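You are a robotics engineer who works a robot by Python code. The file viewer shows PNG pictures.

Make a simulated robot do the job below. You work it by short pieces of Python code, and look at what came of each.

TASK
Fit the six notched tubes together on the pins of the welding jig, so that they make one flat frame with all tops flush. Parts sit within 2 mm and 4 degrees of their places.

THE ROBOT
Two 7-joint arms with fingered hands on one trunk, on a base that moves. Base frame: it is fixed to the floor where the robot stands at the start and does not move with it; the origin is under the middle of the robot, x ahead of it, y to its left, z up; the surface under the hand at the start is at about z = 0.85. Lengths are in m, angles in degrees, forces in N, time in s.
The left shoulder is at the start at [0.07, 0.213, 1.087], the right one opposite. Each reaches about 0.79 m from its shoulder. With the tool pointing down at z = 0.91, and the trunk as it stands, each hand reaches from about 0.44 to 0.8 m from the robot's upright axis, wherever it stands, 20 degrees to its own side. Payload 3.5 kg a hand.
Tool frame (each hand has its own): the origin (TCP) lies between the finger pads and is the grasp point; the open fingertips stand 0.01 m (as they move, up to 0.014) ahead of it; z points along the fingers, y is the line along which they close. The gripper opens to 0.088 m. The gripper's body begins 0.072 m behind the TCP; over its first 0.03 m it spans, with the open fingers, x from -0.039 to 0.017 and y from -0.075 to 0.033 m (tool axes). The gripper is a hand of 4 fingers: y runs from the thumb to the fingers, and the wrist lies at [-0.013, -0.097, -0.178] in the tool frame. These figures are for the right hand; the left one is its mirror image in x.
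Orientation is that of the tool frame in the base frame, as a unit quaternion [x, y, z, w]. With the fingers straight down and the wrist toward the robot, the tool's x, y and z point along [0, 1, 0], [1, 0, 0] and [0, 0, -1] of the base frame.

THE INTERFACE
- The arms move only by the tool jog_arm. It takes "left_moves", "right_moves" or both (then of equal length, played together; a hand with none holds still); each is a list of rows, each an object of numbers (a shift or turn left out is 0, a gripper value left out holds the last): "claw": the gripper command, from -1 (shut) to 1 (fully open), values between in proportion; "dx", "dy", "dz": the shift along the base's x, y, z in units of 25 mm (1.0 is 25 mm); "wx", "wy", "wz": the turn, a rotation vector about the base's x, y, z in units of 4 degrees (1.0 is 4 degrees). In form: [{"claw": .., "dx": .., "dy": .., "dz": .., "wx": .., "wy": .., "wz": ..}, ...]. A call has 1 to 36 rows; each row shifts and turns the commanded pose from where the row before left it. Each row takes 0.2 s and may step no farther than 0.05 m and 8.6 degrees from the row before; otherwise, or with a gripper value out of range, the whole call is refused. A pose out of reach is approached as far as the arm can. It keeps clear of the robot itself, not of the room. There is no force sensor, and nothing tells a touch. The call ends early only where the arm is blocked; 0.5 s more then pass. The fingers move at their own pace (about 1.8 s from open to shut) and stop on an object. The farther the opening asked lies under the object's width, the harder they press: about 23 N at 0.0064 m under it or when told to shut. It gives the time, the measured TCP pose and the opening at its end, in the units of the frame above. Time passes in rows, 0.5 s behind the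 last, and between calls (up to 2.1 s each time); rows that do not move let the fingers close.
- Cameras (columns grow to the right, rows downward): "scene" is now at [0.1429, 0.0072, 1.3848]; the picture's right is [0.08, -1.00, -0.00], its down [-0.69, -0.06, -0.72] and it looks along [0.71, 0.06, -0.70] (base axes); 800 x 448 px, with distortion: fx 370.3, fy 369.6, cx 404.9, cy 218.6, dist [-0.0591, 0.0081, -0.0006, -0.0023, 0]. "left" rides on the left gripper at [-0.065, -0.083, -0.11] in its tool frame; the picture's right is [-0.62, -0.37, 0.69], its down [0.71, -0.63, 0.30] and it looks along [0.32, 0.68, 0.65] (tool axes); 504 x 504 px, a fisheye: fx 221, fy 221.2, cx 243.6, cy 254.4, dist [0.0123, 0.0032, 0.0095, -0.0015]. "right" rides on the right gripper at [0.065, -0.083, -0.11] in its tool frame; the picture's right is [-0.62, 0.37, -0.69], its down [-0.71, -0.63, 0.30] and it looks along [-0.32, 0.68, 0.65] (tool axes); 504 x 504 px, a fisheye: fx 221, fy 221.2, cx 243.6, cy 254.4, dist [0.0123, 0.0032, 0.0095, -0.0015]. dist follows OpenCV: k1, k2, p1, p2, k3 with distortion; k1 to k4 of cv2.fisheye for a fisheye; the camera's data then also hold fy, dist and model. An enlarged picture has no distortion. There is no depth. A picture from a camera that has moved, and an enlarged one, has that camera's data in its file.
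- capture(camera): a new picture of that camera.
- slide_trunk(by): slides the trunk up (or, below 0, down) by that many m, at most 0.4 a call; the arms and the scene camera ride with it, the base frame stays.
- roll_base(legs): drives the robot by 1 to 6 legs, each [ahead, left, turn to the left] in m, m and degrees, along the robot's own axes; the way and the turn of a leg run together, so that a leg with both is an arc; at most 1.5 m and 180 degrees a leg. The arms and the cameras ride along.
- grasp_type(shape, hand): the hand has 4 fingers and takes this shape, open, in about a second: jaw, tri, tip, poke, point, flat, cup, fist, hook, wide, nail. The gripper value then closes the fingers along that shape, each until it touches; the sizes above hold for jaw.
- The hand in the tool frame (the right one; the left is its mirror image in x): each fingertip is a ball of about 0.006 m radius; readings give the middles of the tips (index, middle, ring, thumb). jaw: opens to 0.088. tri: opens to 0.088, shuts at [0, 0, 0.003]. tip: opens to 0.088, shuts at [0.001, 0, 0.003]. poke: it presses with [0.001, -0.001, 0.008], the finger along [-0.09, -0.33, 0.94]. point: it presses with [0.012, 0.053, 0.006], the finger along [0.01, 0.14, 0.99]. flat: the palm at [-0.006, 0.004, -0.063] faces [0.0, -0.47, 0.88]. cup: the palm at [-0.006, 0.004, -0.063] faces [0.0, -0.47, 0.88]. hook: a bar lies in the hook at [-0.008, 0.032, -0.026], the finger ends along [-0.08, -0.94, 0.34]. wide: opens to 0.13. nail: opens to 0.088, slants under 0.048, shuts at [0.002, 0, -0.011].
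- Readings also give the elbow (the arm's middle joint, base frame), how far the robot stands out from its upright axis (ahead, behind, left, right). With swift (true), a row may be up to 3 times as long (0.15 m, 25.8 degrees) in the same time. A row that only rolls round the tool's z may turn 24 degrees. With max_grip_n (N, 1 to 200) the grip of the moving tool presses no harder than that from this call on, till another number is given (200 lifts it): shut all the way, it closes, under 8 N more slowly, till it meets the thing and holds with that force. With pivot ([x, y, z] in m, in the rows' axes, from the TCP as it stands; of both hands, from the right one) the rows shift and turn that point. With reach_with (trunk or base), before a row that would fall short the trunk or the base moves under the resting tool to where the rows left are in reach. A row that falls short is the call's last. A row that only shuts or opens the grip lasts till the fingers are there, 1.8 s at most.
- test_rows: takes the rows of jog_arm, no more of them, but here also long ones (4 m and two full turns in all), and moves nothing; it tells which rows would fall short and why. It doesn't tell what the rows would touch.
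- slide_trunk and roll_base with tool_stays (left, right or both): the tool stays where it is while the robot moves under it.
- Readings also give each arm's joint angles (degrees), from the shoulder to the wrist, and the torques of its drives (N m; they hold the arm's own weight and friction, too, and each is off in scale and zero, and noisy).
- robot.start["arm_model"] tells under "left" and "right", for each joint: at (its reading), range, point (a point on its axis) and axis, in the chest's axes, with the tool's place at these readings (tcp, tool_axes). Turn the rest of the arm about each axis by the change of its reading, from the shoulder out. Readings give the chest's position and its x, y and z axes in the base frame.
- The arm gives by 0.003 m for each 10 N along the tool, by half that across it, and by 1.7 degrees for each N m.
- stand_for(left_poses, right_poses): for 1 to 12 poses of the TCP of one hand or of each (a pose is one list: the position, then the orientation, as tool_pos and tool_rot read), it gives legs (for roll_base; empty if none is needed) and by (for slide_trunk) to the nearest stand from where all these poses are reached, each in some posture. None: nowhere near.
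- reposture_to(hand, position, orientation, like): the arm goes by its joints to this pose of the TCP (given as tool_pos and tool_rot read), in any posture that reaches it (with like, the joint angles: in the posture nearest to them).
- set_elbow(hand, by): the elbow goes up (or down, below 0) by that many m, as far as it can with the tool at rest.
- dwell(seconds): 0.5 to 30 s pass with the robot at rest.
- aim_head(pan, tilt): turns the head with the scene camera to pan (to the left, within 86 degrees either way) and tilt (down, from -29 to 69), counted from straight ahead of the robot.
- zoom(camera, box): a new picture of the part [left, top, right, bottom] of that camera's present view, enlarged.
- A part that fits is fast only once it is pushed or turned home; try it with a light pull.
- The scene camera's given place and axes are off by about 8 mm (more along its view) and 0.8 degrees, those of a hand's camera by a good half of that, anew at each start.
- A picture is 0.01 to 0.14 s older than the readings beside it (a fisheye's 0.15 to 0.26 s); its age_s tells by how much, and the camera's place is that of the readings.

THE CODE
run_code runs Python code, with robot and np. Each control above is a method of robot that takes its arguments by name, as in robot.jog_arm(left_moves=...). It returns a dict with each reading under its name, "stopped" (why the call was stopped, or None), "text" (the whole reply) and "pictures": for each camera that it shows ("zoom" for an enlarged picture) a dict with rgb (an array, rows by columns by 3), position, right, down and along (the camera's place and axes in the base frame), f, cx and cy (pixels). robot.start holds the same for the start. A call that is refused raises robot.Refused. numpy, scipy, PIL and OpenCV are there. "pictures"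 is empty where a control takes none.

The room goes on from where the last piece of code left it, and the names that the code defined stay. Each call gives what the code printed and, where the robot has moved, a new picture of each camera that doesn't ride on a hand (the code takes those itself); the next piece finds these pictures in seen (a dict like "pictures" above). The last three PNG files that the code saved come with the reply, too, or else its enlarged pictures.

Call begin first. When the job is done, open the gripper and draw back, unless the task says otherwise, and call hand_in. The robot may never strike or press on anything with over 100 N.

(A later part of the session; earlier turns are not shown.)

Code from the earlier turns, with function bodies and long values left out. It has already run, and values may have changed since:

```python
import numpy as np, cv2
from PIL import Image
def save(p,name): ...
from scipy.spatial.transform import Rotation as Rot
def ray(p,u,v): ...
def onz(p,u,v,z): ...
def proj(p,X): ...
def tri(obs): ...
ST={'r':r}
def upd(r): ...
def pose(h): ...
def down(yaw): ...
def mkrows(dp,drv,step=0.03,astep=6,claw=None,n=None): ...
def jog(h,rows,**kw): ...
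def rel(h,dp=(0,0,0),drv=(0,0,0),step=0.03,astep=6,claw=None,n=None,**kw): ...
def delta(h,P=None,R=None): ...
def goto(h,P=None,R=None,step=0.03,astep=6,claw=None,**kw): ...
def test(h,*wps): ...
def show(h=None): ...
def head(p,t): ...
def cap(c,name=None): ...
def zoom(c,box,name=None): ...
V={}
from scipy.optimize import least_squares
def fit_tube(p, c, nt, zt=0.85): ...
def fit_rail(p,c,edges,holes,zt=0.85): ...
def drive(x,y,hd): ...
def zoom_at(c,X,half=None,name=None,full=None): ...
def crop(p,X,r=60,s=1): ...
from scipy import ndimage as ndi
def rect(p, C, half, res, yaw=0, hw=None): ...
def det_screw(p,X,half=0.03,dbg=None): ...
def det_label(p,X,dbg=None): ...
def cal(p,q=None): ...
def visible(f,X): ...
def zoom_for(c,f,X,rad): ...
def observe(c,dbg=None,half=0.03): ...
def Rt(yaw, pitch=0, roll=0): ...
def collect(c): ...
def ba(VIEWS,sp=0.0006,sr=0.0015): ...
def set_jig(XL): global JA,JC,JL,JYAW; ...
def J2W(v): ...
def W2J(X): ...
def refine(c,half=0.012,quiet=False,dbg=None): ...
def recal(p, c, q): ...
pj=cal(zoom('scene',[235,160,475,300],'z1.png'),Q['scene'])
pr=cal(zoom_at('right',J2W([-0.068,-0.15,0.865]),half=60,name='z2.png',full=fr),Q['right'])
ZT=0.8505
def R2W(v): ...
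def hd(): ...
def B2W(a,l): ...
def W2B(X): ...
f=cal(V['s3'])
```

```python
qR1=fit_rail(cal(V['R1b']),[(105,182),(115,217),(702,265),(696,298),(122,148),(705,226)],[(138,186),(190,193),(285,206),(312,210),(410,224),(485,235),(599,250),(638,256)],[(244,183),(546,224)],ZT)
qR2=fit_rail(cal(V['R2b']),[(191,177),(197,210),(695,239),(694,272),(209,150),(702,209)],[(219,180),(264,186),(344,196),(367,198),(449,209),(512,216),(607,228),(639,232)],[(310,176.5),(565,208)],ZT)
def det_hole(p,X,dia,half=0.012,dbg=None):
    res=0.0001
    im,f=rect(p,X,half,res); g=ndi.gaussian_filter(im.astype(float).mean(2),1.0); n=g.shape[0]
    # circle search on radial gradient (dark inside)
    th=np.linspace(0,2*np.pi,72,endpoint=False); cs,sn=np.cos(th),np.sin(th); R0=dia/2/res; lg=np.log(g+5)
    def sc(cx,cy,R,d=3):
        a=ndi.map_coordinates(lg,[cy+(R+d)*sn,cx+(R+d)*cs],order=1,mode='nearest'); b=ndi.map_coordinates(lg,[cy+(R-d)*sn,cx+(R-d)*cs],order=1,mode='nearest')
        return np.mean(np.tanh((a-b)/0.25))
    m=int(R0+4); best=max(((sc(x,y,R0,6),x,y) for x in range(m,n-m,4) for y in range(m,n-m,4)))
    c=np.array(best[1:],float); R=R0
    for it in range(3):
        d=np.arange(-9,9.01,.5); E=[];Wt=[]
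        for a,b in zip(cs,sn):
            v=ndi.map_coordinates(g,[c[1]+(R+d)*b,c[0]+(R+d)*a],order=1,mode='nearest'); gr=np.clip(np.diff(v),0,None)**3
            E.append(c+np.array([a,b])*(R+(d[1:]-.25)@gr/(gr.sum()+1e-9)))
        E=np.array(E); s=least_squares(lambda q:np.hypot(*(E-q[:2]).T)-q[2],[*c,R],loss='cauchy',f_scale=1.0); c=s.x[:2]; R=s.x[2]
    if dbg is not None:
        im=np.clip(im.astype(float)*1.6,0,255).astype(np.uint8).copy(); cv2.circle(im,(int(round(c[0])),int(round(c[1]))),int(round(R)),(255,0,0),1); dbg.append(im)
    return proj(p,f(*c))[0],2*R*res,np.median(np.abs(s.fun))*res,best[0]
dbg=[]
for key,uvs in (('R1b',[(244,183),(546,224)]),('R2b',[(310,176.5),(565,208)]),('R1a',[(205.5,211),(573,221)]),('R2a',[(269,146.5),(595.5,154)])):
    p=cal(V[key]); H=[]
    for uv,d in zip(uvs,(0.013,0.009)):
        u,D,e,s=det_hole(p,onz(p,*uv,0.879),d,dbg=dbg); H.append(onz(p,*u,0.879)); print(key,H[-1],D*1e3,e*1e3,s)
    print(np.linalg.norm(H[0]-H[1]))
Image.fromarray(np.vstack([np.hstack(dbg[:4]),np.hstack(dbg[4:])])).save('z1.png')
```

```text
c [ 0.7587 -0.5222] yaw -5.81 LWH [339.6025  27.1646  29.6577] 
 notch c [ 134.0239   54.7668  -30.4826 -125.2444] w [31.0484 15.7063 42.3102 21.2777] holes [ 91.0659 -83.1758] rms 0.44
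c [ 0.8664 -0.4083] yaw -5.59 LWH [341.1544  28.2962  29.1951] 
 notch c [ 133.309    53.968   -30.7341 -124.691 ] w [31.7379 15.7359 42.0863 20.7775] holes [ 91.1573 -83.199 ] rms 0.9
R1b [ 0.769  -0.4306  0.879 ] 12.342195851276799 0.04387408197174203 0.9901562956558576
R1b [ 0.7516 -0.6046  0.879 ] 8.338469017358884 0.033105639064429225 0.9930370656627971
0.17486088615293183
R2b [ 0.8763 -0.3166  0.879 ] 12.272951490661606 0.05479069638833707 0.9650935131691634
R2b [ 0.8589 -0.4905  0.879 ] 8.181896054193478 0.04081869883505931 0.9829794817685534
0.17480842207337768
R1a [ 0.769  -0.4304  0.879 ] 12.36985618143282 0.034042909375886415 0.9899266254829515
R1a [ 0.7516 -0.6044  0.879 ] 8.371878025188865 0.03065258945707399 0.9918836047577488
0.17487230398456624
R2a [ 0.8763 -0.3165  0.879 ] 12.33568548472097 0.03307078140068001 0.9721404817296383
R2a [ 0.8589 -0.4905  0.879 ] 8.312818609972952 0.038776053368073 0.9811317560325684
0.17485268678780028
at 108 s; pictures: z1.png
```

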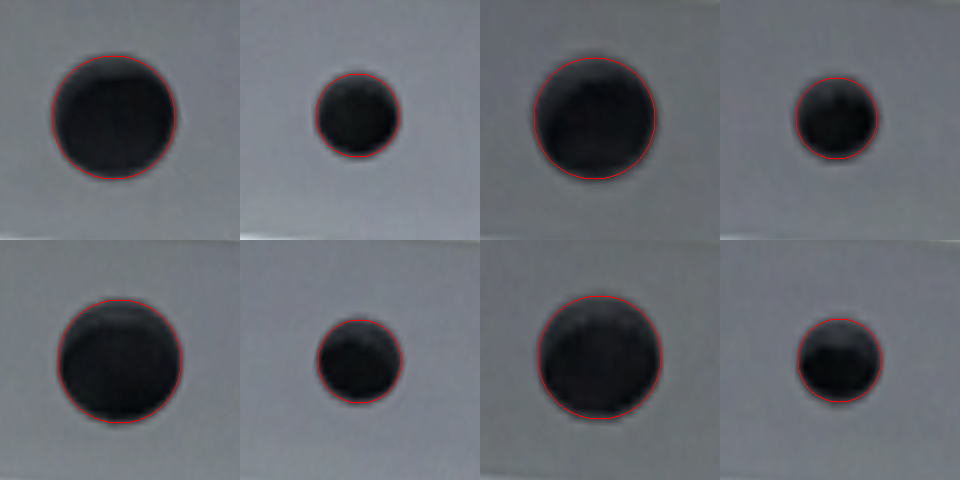

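```python
f=cal(V['s3']); f1=cal(V['posts'])
POSTS=[]
for a,b in [((135,72),(194,281)),((545,216),(291,351)),((113,114),(180,301)),((541,126),(301,322))]:
    P,e=tri([(f1,*a),(f,*b)]); POSTS.append(P); print(P,np.array(e)*1e3)
AM=robot.start['arm_model']
def fk(h,J=None,r=None):
    r=r or ST['r']; m=AM[h]; J=np.array(r[h+'_joint angles'] if J is None else J,float)
    T=np.eye(4); pts=[]
    for p,a,j,j0 in zip(m['point'],m['axis'],J,m['at']):
        p=np.array(p); pts.append((T@np.append(p,1))[:3]); Rm=Rot.from_rotvec(np.array(a)/np.linalg.norm(a)*np.radians(j-j0)).as_matrix()
        A=np.eye(4); A[:3,:3]=Rm; A[:3,3]=p-Rm@p; T=T@A
    pts.append((T@np.append(m['tcp'],1))[:3]); Cx=np.array(r['chest axes']).T
    return np.array(pts)@Cx.T+np.array(r['chest position'])
def clear(h,dz=0):
    P=fk(h); out=[]
    for X in POSTS:
        ds=[]
        for a,b in zip(P[1:6],P[2:7]):
            S=a+np.outer(np.linspace(0,1,30),b-a); d=S-X; d[:,2]=np.clip(d[:,2]+dz,0,None); ds.append(np.linalg.norm(d,axis=1).min())
        out.append(min(ds))
    print('axis distance to posts',np.round(out,3),'wrist pts',P[4].round(3),P[5].round(3),P[6].round(3))
def claw(w): return float(np.clip(w/0.044-1,-1,1))
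Hb,Hs=np.array([0.769,-0.4305,0.879]),np.array([0.7516,-0.6045,0.879])
l=(Hb-Hs)/np.linalg.norm(Hb-Hs); yawR=np.degrees(np.arctan2(-l[0],l[1])); cR=Hb-l*0.09185; print(cR,yawR)
G=np.array([cR[0],cR[1],0.866])
test('left',(G+[0,0,0.2],Rt(yawR)),(G,None))
goto('left',G+[0,0,0.22],Rt(yawR),claw=claw(0.052)); show('left'); clear('left')
goto('left',G+[0,0,0.12],Rt(yawR)); show('left'); clear('left'); clear('left',-0.12)
```

```text
[ 0.5343 -0.2895  1.01  ] [2.7615 2.7615]
[ 0.4436 -0.4673  1.0088] [0.2372 0.2372]
[ 0.5002 -0.2862  1.0152] [1.6366 1.6366]
[ 0.4822 -0.4713  1.0173] [1.017 1.017]
[ 0.7599 -0.5219  0.879 ] -5.7105931374996315
every row is in reach
left fingertips at the last pose, as now bent (base frame): [[0.809, -0.533, 0.864], [0.812, -0.519, 0.863], [0.813, -0.505, 0.866], [0.711, -0.518, 0.865]]
left [ 0.7586 -0.523   1.0864] rv [ 0.16  0.16 -5.59] w 0.0533 J [130.6, 19.4, 46.9, 71.9, 50.2, -15.3, -33.5] elb [0.4182, -0.382, 1.325] T [14.14, -1.05, 4.74, -3.62, -0.85, 0.63, -0.05]
base [0.0979, -0.6462, -5.4] chest [0.0977, -0.6443, 1.1553] head [9.9, 45.1] t 109.9
axis distance to posts [0.341 0.282 0.322 0.296] wrist pts [ 0.605 -0.506  1.312] [ 0.661 -0.501  1.266] [ 0.693 -0.504  1.223]
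left [ 0.7628 -0.5191  0.9856] rv [-0.24 -0.24 -5.59] w 0.0533 J [120.2, 22.9, 46.8, 77.6, 43.2, -2.5, -31.8] elb [0.4424, -0.3665, 1.2783] T [14.06, -1.4, 5.51, -2.81, -0.92, 0.7, -0.08]
base [0.0979, -0.6462, -5.4] chest [0.0981, -0.6434, 1.1554] head [9.9, 45.1] t 111.2
axis distance to posts [0.277 0.258 0.273 0.235] wrist pts [ 0.618 -0.494  1.22 ] [ 0.664 -0.497  1.164] [ 0.697 -0.5    1.12 ]
axis distance to posts [0.178 0.153 0.17  0.128] wrist pts [ 0.618 -0.494  1.22 ] [ 0.664 -0.497  1.164] [ 0.697 -0.5    1.12 ]
at 111 s; pictures: scene
```

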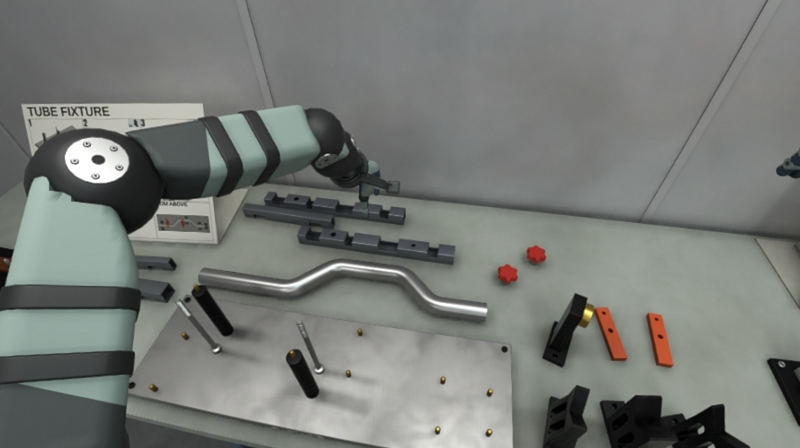

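```python
rel('left',[-0.0015,-0.0015,-0.08],[0.1,0.1,0],step=0.015); show('left'); print(ST['r']['left_fingertips'])
for i in range(2):
    rel('left',n=3); print(pose('left')[0])
f=cal(cap('scene')); p=cal(zoom_at('scene',G+[0,0,0.03],half=90,name='z1.png',full=f))
pl=cap('left','z2.png')
```

```text
left [ 0.7598 -0.5234  0.9041] rv [-0.08 -0.24 -5.75] w 0.0533 J [111.5, 22.0, 44.1, 77.8, 36.4, 4.8, -30.5] elb [0.4609, -0.3684, 1.2394] T [14.64, -0.33, 5.55, -2.73, -0.79, 0.7, 0.02]
base [0.0979, -0.6462, -5.4] chest [0.0981, -0.6436, 1.1554] head [9.9, 45.1] t 112.9
[[-0.0046, 0.0319, 0.0036], [0.009, 0.0311, 0.0028], [0.0234, 0.0329, -0.0001], [0.0, -0.033, 0.0032]]
[ 0.7596 -0.5234  0.9044]
[ 0.7596 -0.5234  0.9045]
at 114 s; pictures: scene, z1.png, z2.png
```

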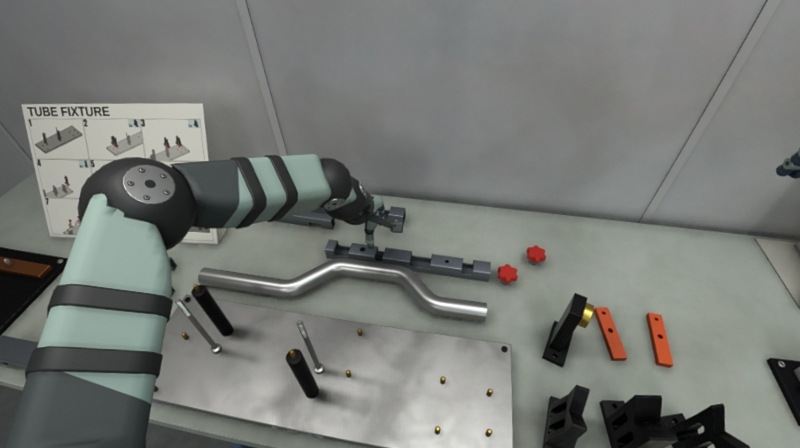

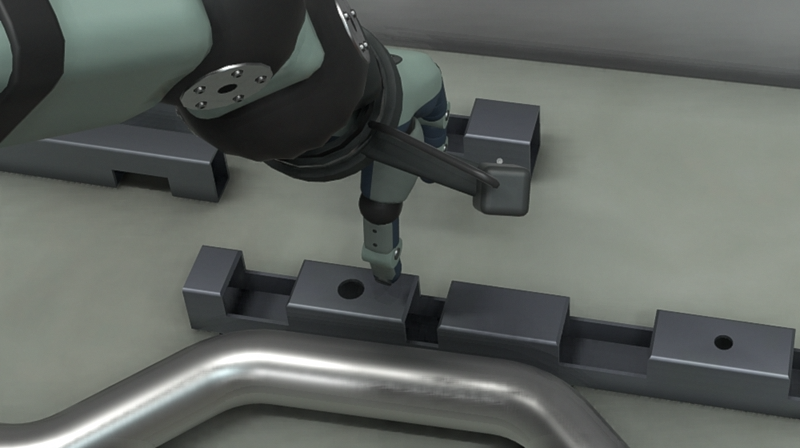

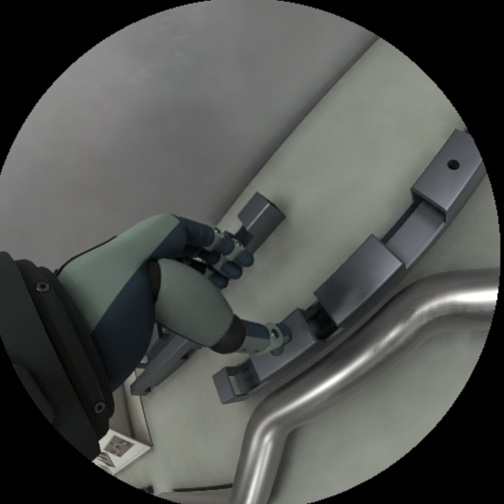

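```python
rel('left',[0,0,0.12],step=0.02); upd(robot.dwell(seconds=1.0))
V['s4']=cap('scene'); f=cal(V['s4'])
def find_holes(c,Xb,Xs,z,q=None,dbg=None,half=0.012):
    f=cal(cap(c),q); out=[]
    for X,d in((Xb,0.0124),(Xs,0.0084)):
        X=np.array([X[0],X[1],z if z is not None else X[2]]); p=cal(zoom_at(c,X,full=f),q)
        uv,D,e,s=det_hole(p,X,d,half=half,dbg=dbg); out.append((p,uv,D,e,s)); 
    return out
Xb,Xs=onz(p,351,288,.879),onz(p,723,342,.879); print(Xb,Xs)
dbg=[]; o=find_holes('scene',Xb,Xs,0.879,dbg=dbg); Hb,Hs=[onz(a[0],*a[1],.879) for a in o]; print(Hb,Hs,np.linalg.norm(Hb-Hs),[a[2:] for a in o])
V['R1c']=zoom_at('scene',(Hb+Hs)/2,half=115,name='z1.png',full=f)
d=cv2.absdiff(np.asarray(V['s4']['rgb']).astype(np.uint8),np.asarray(V['s3']['rgb']).astype(np.uint8)); Image.fromarray(np.clip(d.astype(int)*3,0,255).astype(np.uint8)).save('z2.png')
```

```text
[ 0.7324 -0.5012  0.879 ] [ 0.7138 -0.6749  0.879 ]
[ 0.732  -0.5012  0.879 ] [ 0.7137 -0.675   0.879 ] 0.17476934448820972 [(np.float64(0.012536472478603676), np.float64(1.9833024286653968e-05), np.float64(0.9905700299115748)), (np.float64(0.008531593860967275), np.float64(2.4738560501533515e-05), np.float64(0.9968071527510752))]
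at 117 s; pictures: scene, z1.png, z2.png
```

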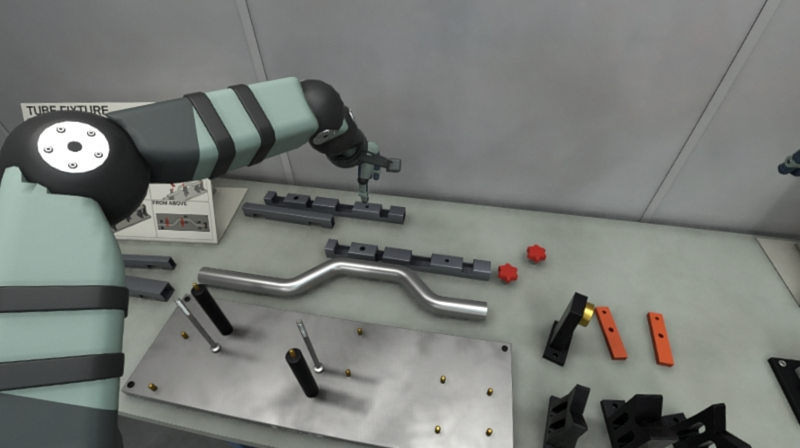

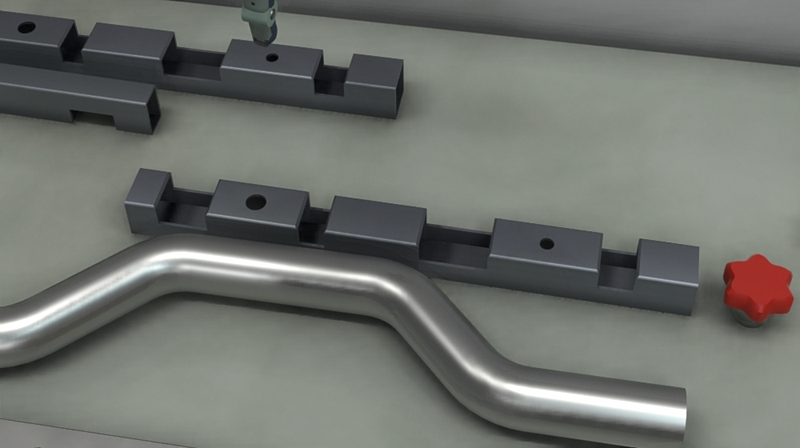

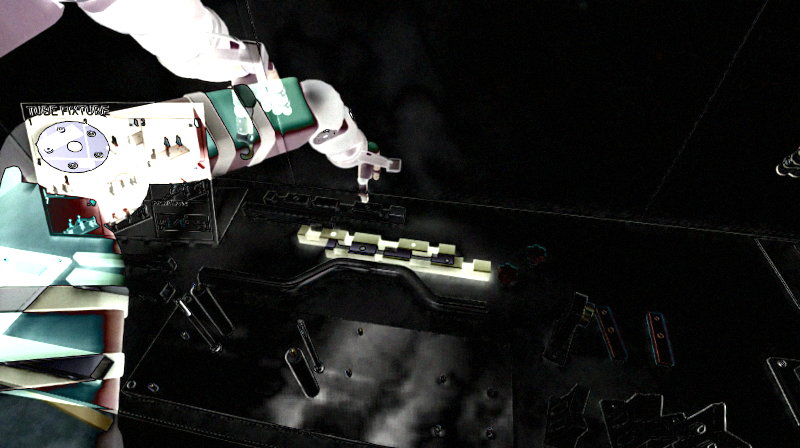

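```python
l=(Hb-Hs)/np.linalg.norm(Hb-Hs); yawR=np.degrees(np.arctan2(-l[0],l[1])); cR=Hb-l*0.09185; print(cR,yawR); aR=np.array([l[1],-l[0],0])
G=np.array([cR[0],cR[1],0.866])
goto('left',G+aR*0.04+[0,0.03,0.11],Rt(yawR)); upd(robot.dwell(seconds=0.6)); show('left')
fl=cal(cap('left','z2.png')); pl=cal(zoom_at('left',G-aR*0.02,half=70,full=fl))
def grid(im,f,half,hw,res,stepmm=10):
    im=im.copy(); n,m=im.shape[:2]
    for k in range(-30,31):
        i=int(round((half-k*stepmm*1e-3)/res)); j=int(round((hw-k*stepmm*1e-3)/res))
        if 0<=i<n: cv2.line(im,(0,i),(12,i),(255,255,0),1); cv2.putText(im,str(k*stepmm),(14,i+4),0,0.35,(255,255,0),1)
        if 0<=j<m: cv2.line(im,(j,0),(j,12),(255,255,0),1); cv2.putText(im,str(k*stepmm),(j-8,24),0,0.3,(255,255,0),1)
    return im
im,ff=rect(pl,[cR[0],cR[1],0.866],0.07,0.00025,yawR,0.10); im=grid(im,ff,0.07,0.10,0.00025)
Image.fromarray(im).save('z1.png')
```

```text
[ 0.7224 -0.5925  0.879 ] -5.995368206399652
left [ 0.7634 -0.5663  0.9749] rv [ 0.    0.   -6.16] w 0.0533 J [118.3, 15.6, 47.1, 74.0, 43.6, -3.1, -27.6] elb [0.4517, -0.4045, 1.2729] T [15.02, -0.12, 5.13, -3.27, -0.67, 0.61, -0.04]
base [0.0979, -0.6462, -5.4] chest [0.0992, -0.6439, 1.1536] head [9.9, 45.1] t 118.8
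at 119 s; pictures: scene, z2.png, z1.png
```

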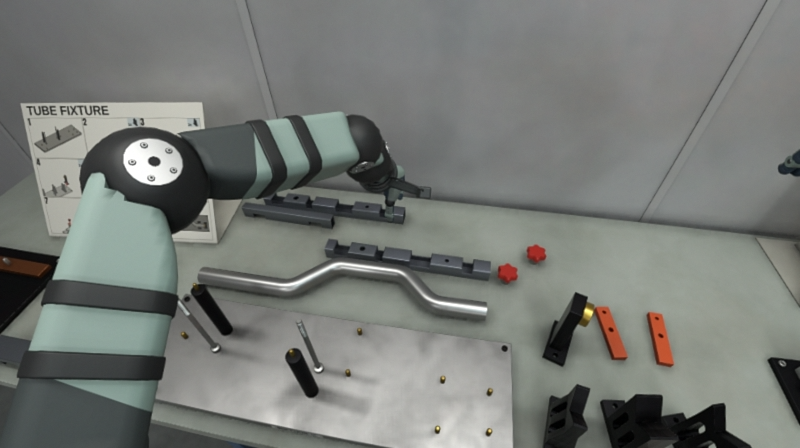

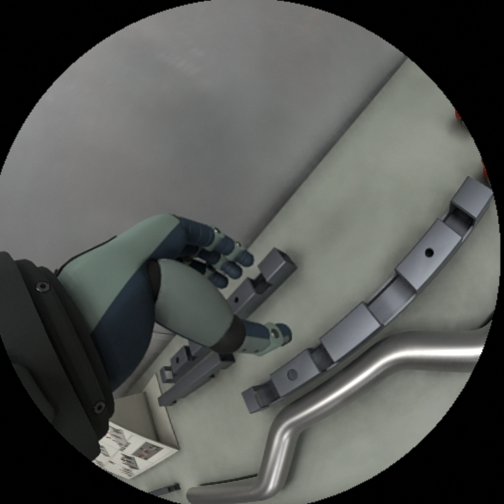

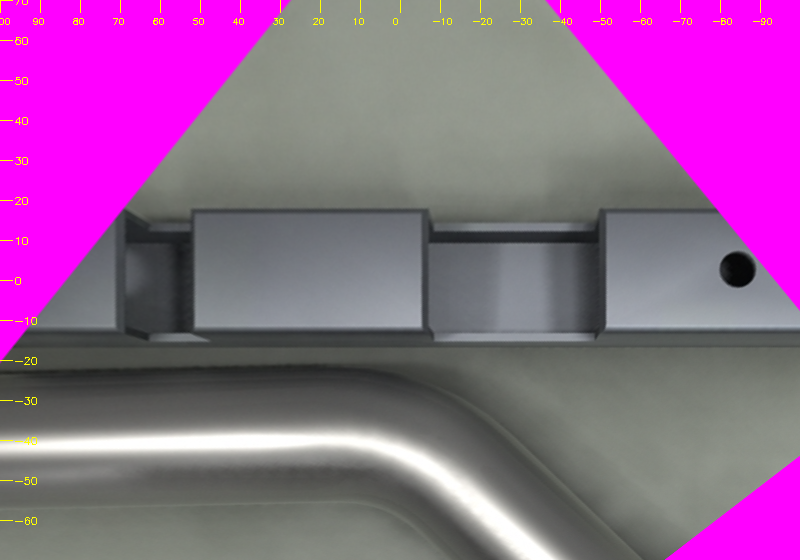

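```python
G1=G-l*0.036; G1[2]=0.8625
goto('left',G1+[0,0,0.07],Rt(yawR),claw=claw(0.042)); goto('left',G1+[0,0,0.035],Rt(yawR),step=0.012); show('left'); clear('left',-0.035)
def hand_view(name,C,yaw,half=0.06,hw=0.09,zh=75):
    fl=cal(cap('left')); pl=cal(zoom_at('left',C,half=zh,full=fl))
    im,ff=rect(pl,C,half,0.00025,yaw,hw); Image.fromarray(grid(im,ff,half,hw,0.00025)).save(name); return fl,pl
P,q=pose('left'); print(ST['r']['left_fingertips'])
fl,pl=hand_view('z1.png',[P[0],P[1],0.879],yawR,zh=100); save(fl,'z2.png')
o=find_holes('scene',Hb,Hs,0.879); print([onz(a[0],*a[1],.879) for a in o],[a[4] for a in o])
```

```text
left [ 0.7192 -0.6288  0.8986] rv [ 0.08 -0.08 -6.16] w 0.0421 J [110.4, 9.3, 49.3, 80.3, 44.4, 9.6, -17.7] elb [0.4695, -0.4385, 1.24] T [14.82, 0.74, 5.27, -2.62, -0.64, 0.73, -0.05]
base [0.0979, -0.6462, -5.4] chest [0.0993, -0.6454, 1.157] head [9.9, 45.1] t 121.1
axis distance to posts [0.256 0.179 0.246 0.156] wrist pts [ 0.589 -0.6    1.143] [ 0.623 -0.607  1.079] [ 0.656 -0.611  1.036]
[[-0.0048, 0.0271, 0.0023], [0.0082, 0.0273, 0.0029], [0.0232, 0.0285, 0.0003], [-0.0003, -0.0272, 0.0023]]
[array([ 0.732 , -0.5012,  0.879 ]), array([ 0.7137, -0.6749,  0.879 ])] [np.float64(0.9943443859895282), np.float64(0.9927028519168698)]
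at 121 s; pictures: scene, z1.png, z2.png
```

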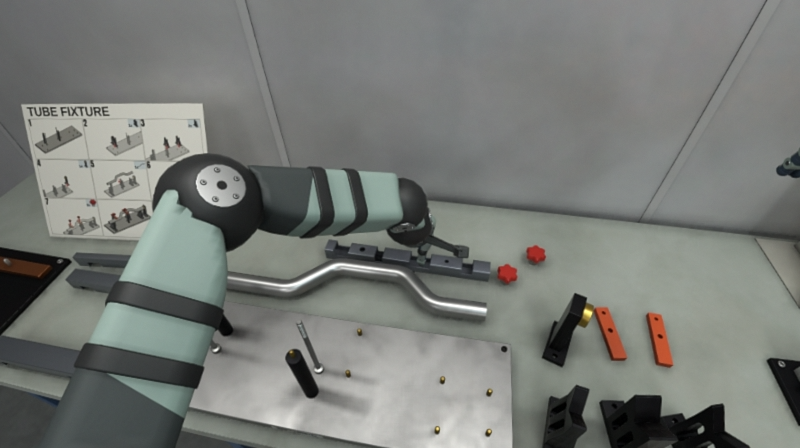

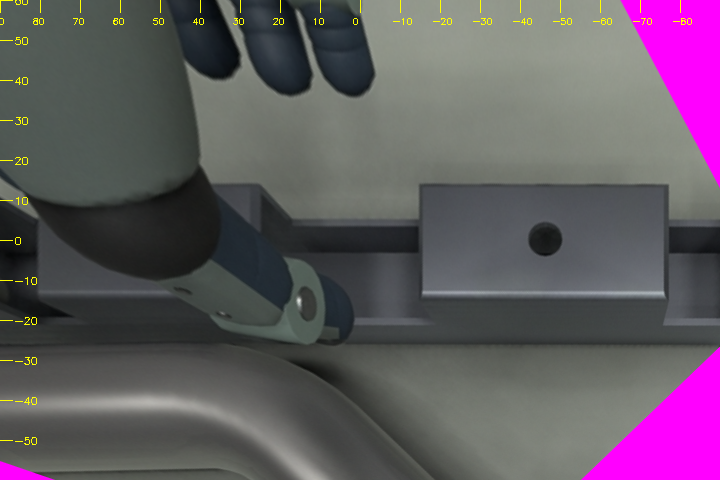

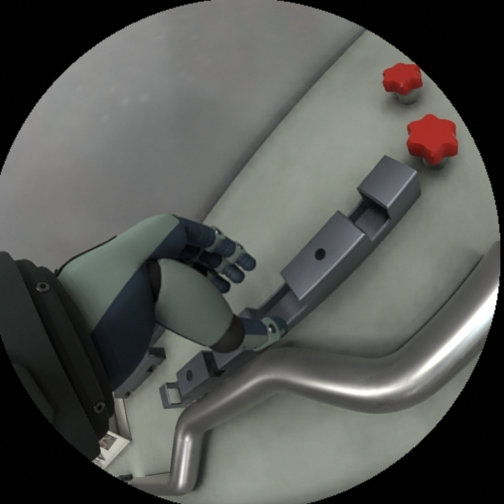

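```python
rel('left',[0,0,-0.0345],step=0.008); show('left'); print(ST['r']['left_fingertips'])
a=cap('left'); 
rel('left',claw=-1,n=1); rel('left',n=3); show('left'); print(ST['r']['left_fingertips'])
b=cap('left')
Image.fromarray(np.hstack([a['rgb'],b['rgb']]).astype(np.uint8)).save('z1.png')
o=find_holes('scene',Hb,Hs,0.879); print([onz(a[0],*a[1],.879) for a in o],[a[4] for a in o])
```

```text
left [ 0.7195 -0.629   0.8625] rv [ 0.16  0.   -6.32] w 0.0421 J [106.0, 8.2, 47.3, 78.3, 41.2, 12.2, -18.0] elb [0.4729, -0.4429, 1.218] T [14.37, 1.33, 4.52, -2.21, -0.6, 0.73, 0.0]
base [0.0979, -0.6462, -5.4] chest [0.0993, -0.6453, 1.157] head [9.9, 45.1] t 122.5
[[-0.0048, 0.0271, 0.0023], [0.0082, 0.0273, 0.0029], [0.0232, 0.0285, 0.0003], [-0.0003, -0.0272, 0.0023]]
left [ 0.7191 -0.6292  0.8625] rv [-0.08  0.08 -5.91] w 0.0217 J [106.0, 8.1, 47.4, 78.2, 41.5, 12.1, -17.7] elb [0.4758, -0.4439, 1.2197] T [14.84, 1.43, 4.63, -3.03, -0.15, 0.85, 0.02]
base [0.0979, -0.6462, -5.4] chest [0.099, -0.6454, 1.157] head [9.9, 45.1] t 124.8
[[-0.0046, 0.0174, 0.0034], [0.0106, 0.0183, 0.0028], [0.0232, 0.0181, -0.0001], [-0.0002, -0.0184, 0.0019]]
[array([ 0.7317, -0.5011,  0.879 ]), array([ 0.7181, -0.679 ,  0.879 ])] [np.float64(0.6890564650183425), np.float64(0.27022126675059455)]
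at 125 s; pictures: scene, z1.png
```

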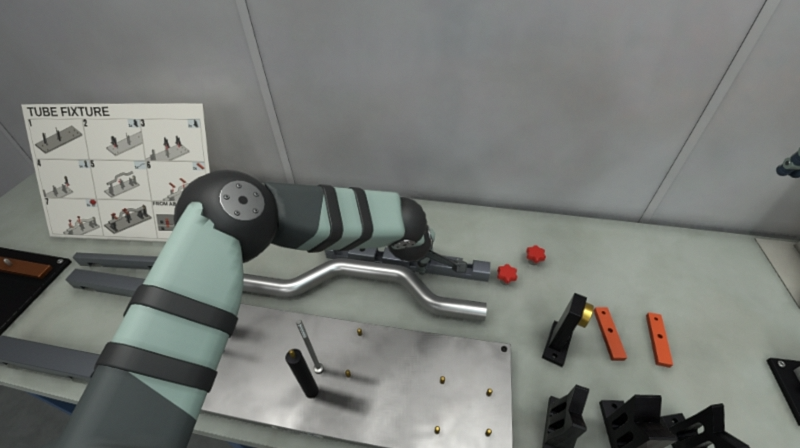

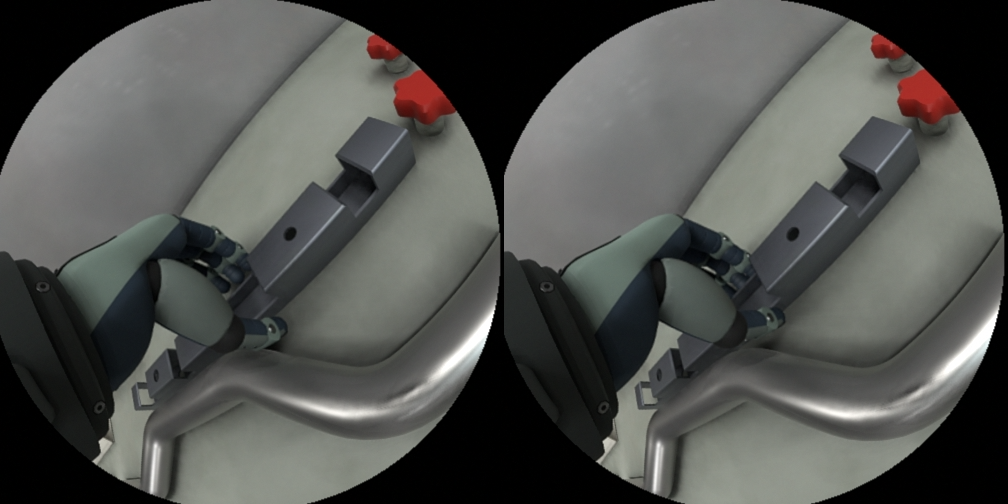

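```python
rel('left',aR*0.030+l*0.015+[0,0,0.0005],step=0.004); show('left')
a=cap('left'); 
rel('left',claw=claw(0.044),n=1); rel('left',n=2); rel('left',[0,0,0.06],step=0.012); 
rel('left',l*0.036+[0,0,0.03],step=0.015); show('left')
b=cap('left')
Image.fromarray(np.hstack([a['rgb'],b['rgb']]).astype(np.uint8)).save('z1.png')
dbg=[]; d=aR*0.03+l*0.015; o=find_holes('scene',Hb+d,Hs+d,0.879,dbg=dbg,half=0.02); Hb,Hs=[onz(a[0],*a[1],.879) for a in o]; print(Hb,Hs,np.linalg.norm(Hb-Hs),[a[4] for a in o])
```

```text
left [ 0.7514 -0.6173  0.8642] rv [ 0.    0.16 -5.68] w 0.0214 J [104.2, 7.1, 45.7, 69.3, 38.9, 6.9, -22.1] elb [0.4763, -0.4481, 1.2092] T [17.12, 0.58, 5.3, -2.94, -0.86, 1.19, -0.07]
base [0.0979, -0.6462, -5.4] chest [0.0996, -0.6453, 1.157] head [9.9, 45.1] t 127.2
left [ 0.7538 -0.58    0.9549] rv [ 0.08  0.08 -5.75] w 0.0443 J [115.8, 14.4, 48.1, 75.5, 44.0, 0.5, -25.3] elb [0.4593, -0.4104, 1.2627] T [14.94, -0.46, 4.95, -3.28, -0.64, 0.51, -0.07]
base [0.0979, -0.6462, -5.4] chest [0.0989, -0.6447, 1.157] head [9.9, 45.1] t 131.6
[ 0.7543 -0.49    0.879 ] [ 0.7477 -0.6647  0.879 ] 0.17483463296780277 [np.float64(0.9973229712954601), np.float64(0.9985107598751287)]
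at 132 s; pictures: scene, z1.png
```

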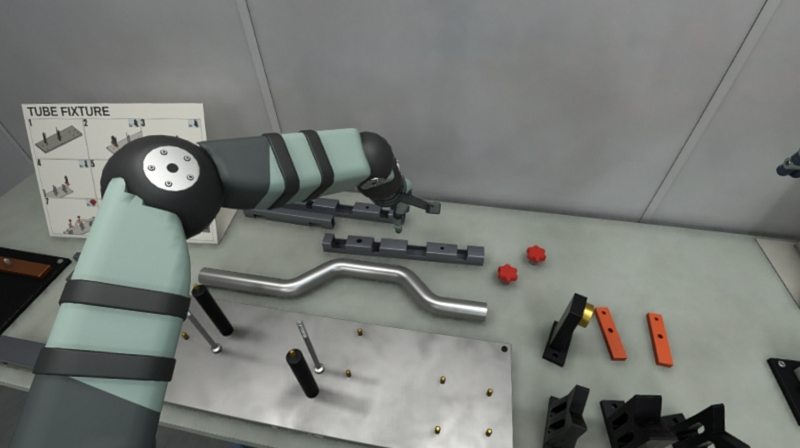

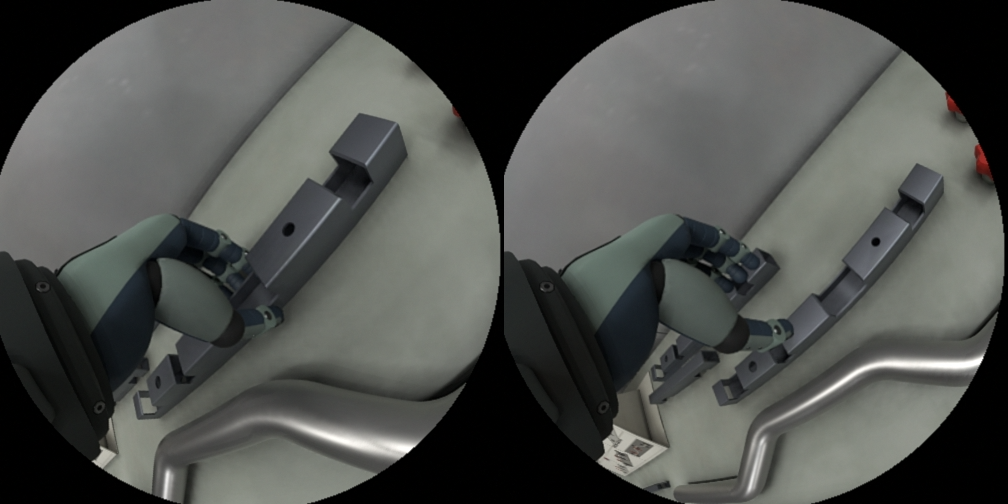

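```python
def rail_from(Hb,Hs):
    l=(Hb-Hs)/np.linalg.norm(Hb-Hs); yaw=np.degrees(np.arctan2(-l[0],l[1])); return (Hb+Hs)/2-l*0.0044,yaw,l,np.array([l[1],-l[0],0])
cR,yawR,l,aR=rail_from(Hb,Hs); print(cR,yawR)
G=cR-l*0.001; G[2]=0.869
goto('left',G+[0,0,0.06],Rt(yawR)); goto('left',G+[0,0,0.03],Rt(yawR),step=0.012); show('left')
P,q=pose('left')
dbg=[]; o=find_holes('left',Hb,Hs,0.879,dbg=dbg); print([onz(a[0],*a[1],.879) for a in o],[a[4] for a in o]); print(G-P)
fl,pl=hand_view('z1.png',[P[0],P[1],0.879],yawR,zh=100); save(fl,'z2.png')
```

```text
[ 0.7508 -0.5817  0.879 ] -2.169691448518335
left [ 0.7513 -0.5828  0.8974] rv [ 0.24  0.08 -2.27] w 0.0443 J [109.6, 12.4, 46.3, 74.7, 42.2, 6.2, -20.8] elb [0.4694, -0.4212, 1.2309] T [15.01, 0.26, 4.63, -2.59, -0.58, 0.74, -0.04]
base [0.0979, -0.6462, -5.4] chest [0.0994, -0.6452, 1.157] head [9.9, 45.1] t 133.4
[array([ 0.7533, -0.4949,  0.879 ]), array([ 0.7466, -0.6648,  0.879 ])] [np.float64(0.96334027096008), np.float64(0.9988222669263698)]
[-0.0005  0.0001 -0.0284]
at 133 s; pictures: scene, z1.png, z2.png
```

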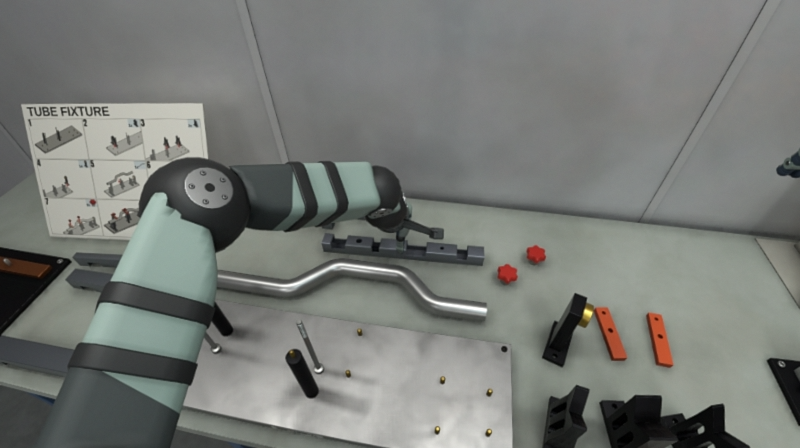

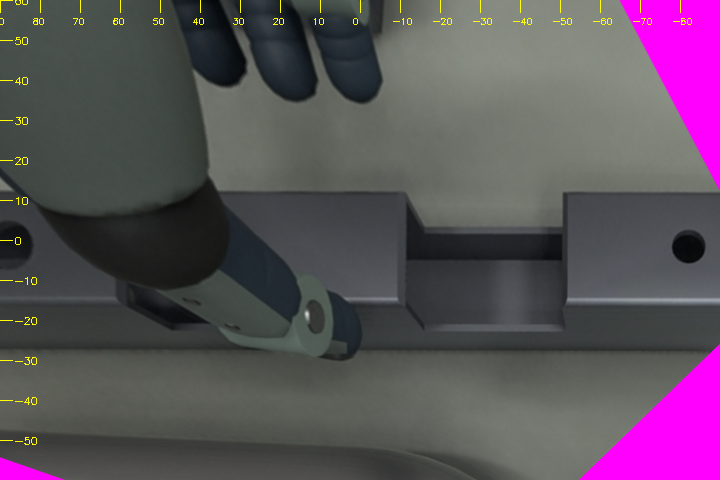

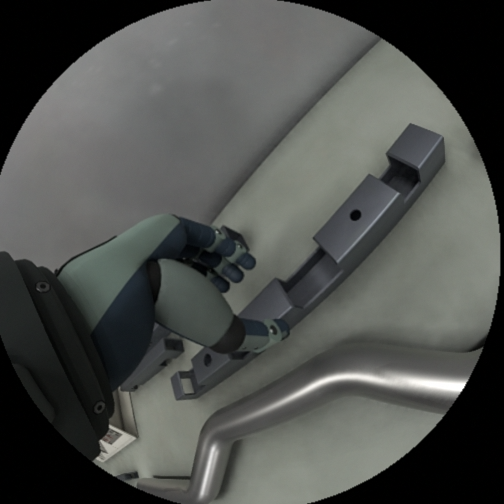

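```python
def wait(t=0.6): return upd(robot.dwell(seconds=t))
wait()
o=find_holes('left',Hb,Hs,0.879); Hl=[onz(a[0],*a[1],.879) for a in o]; print(Hl,[a[4] for a in o],Hb,Hs)
assert np.linalg.norm(Hl[0]-Hb)<0.003
P,q=pose('left'); e=(Hl[1]-Hs); print('err',e)
rel('left',[G[0]-P[0]+e[0]*0.7,G[1]-P[1],G[2]-P[2]],step=0.008); wait(); show('left')
rel('left',claw=-1,n=1); wait(); show('left'); print(ST['r']['left_fingertips'])
a=cap('left'); o=find_holes('left',Hb,Hs,0.879); H0=[onz(a[0],*a[1],.879) for a in o]; print(H0,[a[4] for a in o]); O0=o; P0,q0=pose('left')
rel('left',[0,0,0.012],step=0.003); wait(); show('left'); print(ST['r']['left_fingertips'])
b=cap('left'); Image.fromarray(np.hstack([a['rgb'],b['rgb']]).astype(np.uint8)).save('z1.png')
o=find_holes('left',Hb,Hs,0.890); print([onz(a[0],*a[1],.890) for a in o],[a[4] for a in o])
zoom_at('scene',G,half=110,name='z2.png',full=cal(cap('scene')));
```

```text
[array([ 0.755 , -0.4912,  0.879 ]), array([ 0.7482, -0.6645,  0.879 ])] [np.float64(0.9662277395922833), np.float64(0.9983057652800782)] [ 0.7543 -0.49    0.879 ] [ 0.7477 -0.6647  0.879 ]
err [0.0005 0.0001 0.    ]
left [ 0.7513 -0.5831  0.8706] rv [ 0.08  0.08 -2.27] w 0.0443 J [106.2, 11.8, 45.0, 73.4, 39.7, 8.1, -20.9] elb [0.4763, -0.4232, 1.2175] T [15.2, -0.02, 4.71, -2.43, -0.48, 0.62, -0.06]
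base [0.0979, -0.6462, -5.4] chest [0.0992, -0.6451, 1.157] head [9.9, 45.1] t 135.8
left [ 0.7511 -0.5828  0.8706] rv [ 0.08  0.08 -2.27] w 0.0219 J [106.3, 11.8, 45.0, 73.5, 39.7, 8.2, -20.9] elb [0.4763, -0.4232, 1.2175] T [15.24, -0.63, 5.18, -2.82, -0.81, 0.62, -0.05]
base [0.0979, -0.6462, -5.3] chest [0.0992, -0.6449, 1.157] head [9.9, 45.1] t 137.7
[[-0.0051, 0.0176, 0.0026], [0.0094, 0.0176, 0.003], [0.0231, 0.018, -0.0002], [0.0, -0.0193, 0.0023]]
[array([ 0.7525, -0.4897,  0.879 ]), array([ 0.7469, -0.664 ,  0.879 ])] [np.float64(0.9870586759569971), np.float64(0.997138184332356)]
left [ 0.7507 -0.5813  0.8798] rv [ 0.24  0.24 -2.27] w 0.0217 J [107.9, 12.2, 45.3, 74.7, 40.6, 7.7, -20.5] elb [0.4706, -0.422, 1.2259] T [17.32, -0.25, 6.08, -3.65, -0.97, 1.21, -0.02]
base [0.0979, -0.6462, -5.4] chest [0.0991, -0.644, 1.1552] head [9.9, 45.1] t 139.6
[[-0.0051, 0.0168, 0.0037], [0.0094, 0.0176, 0.003], [0.0225, 0.0174, -0.0007], [-0.001, -0.0201, 0.002]]
[array([ 0.7508, -0.489 ,  0.89  ]), array([ 0.7468, -0.6646,  0.89  ])] [np.float64(0.9859220975140216), np.float64(0.9954590842869538)]
at 140 s; pictures: scene, z1.png, z2.png
```

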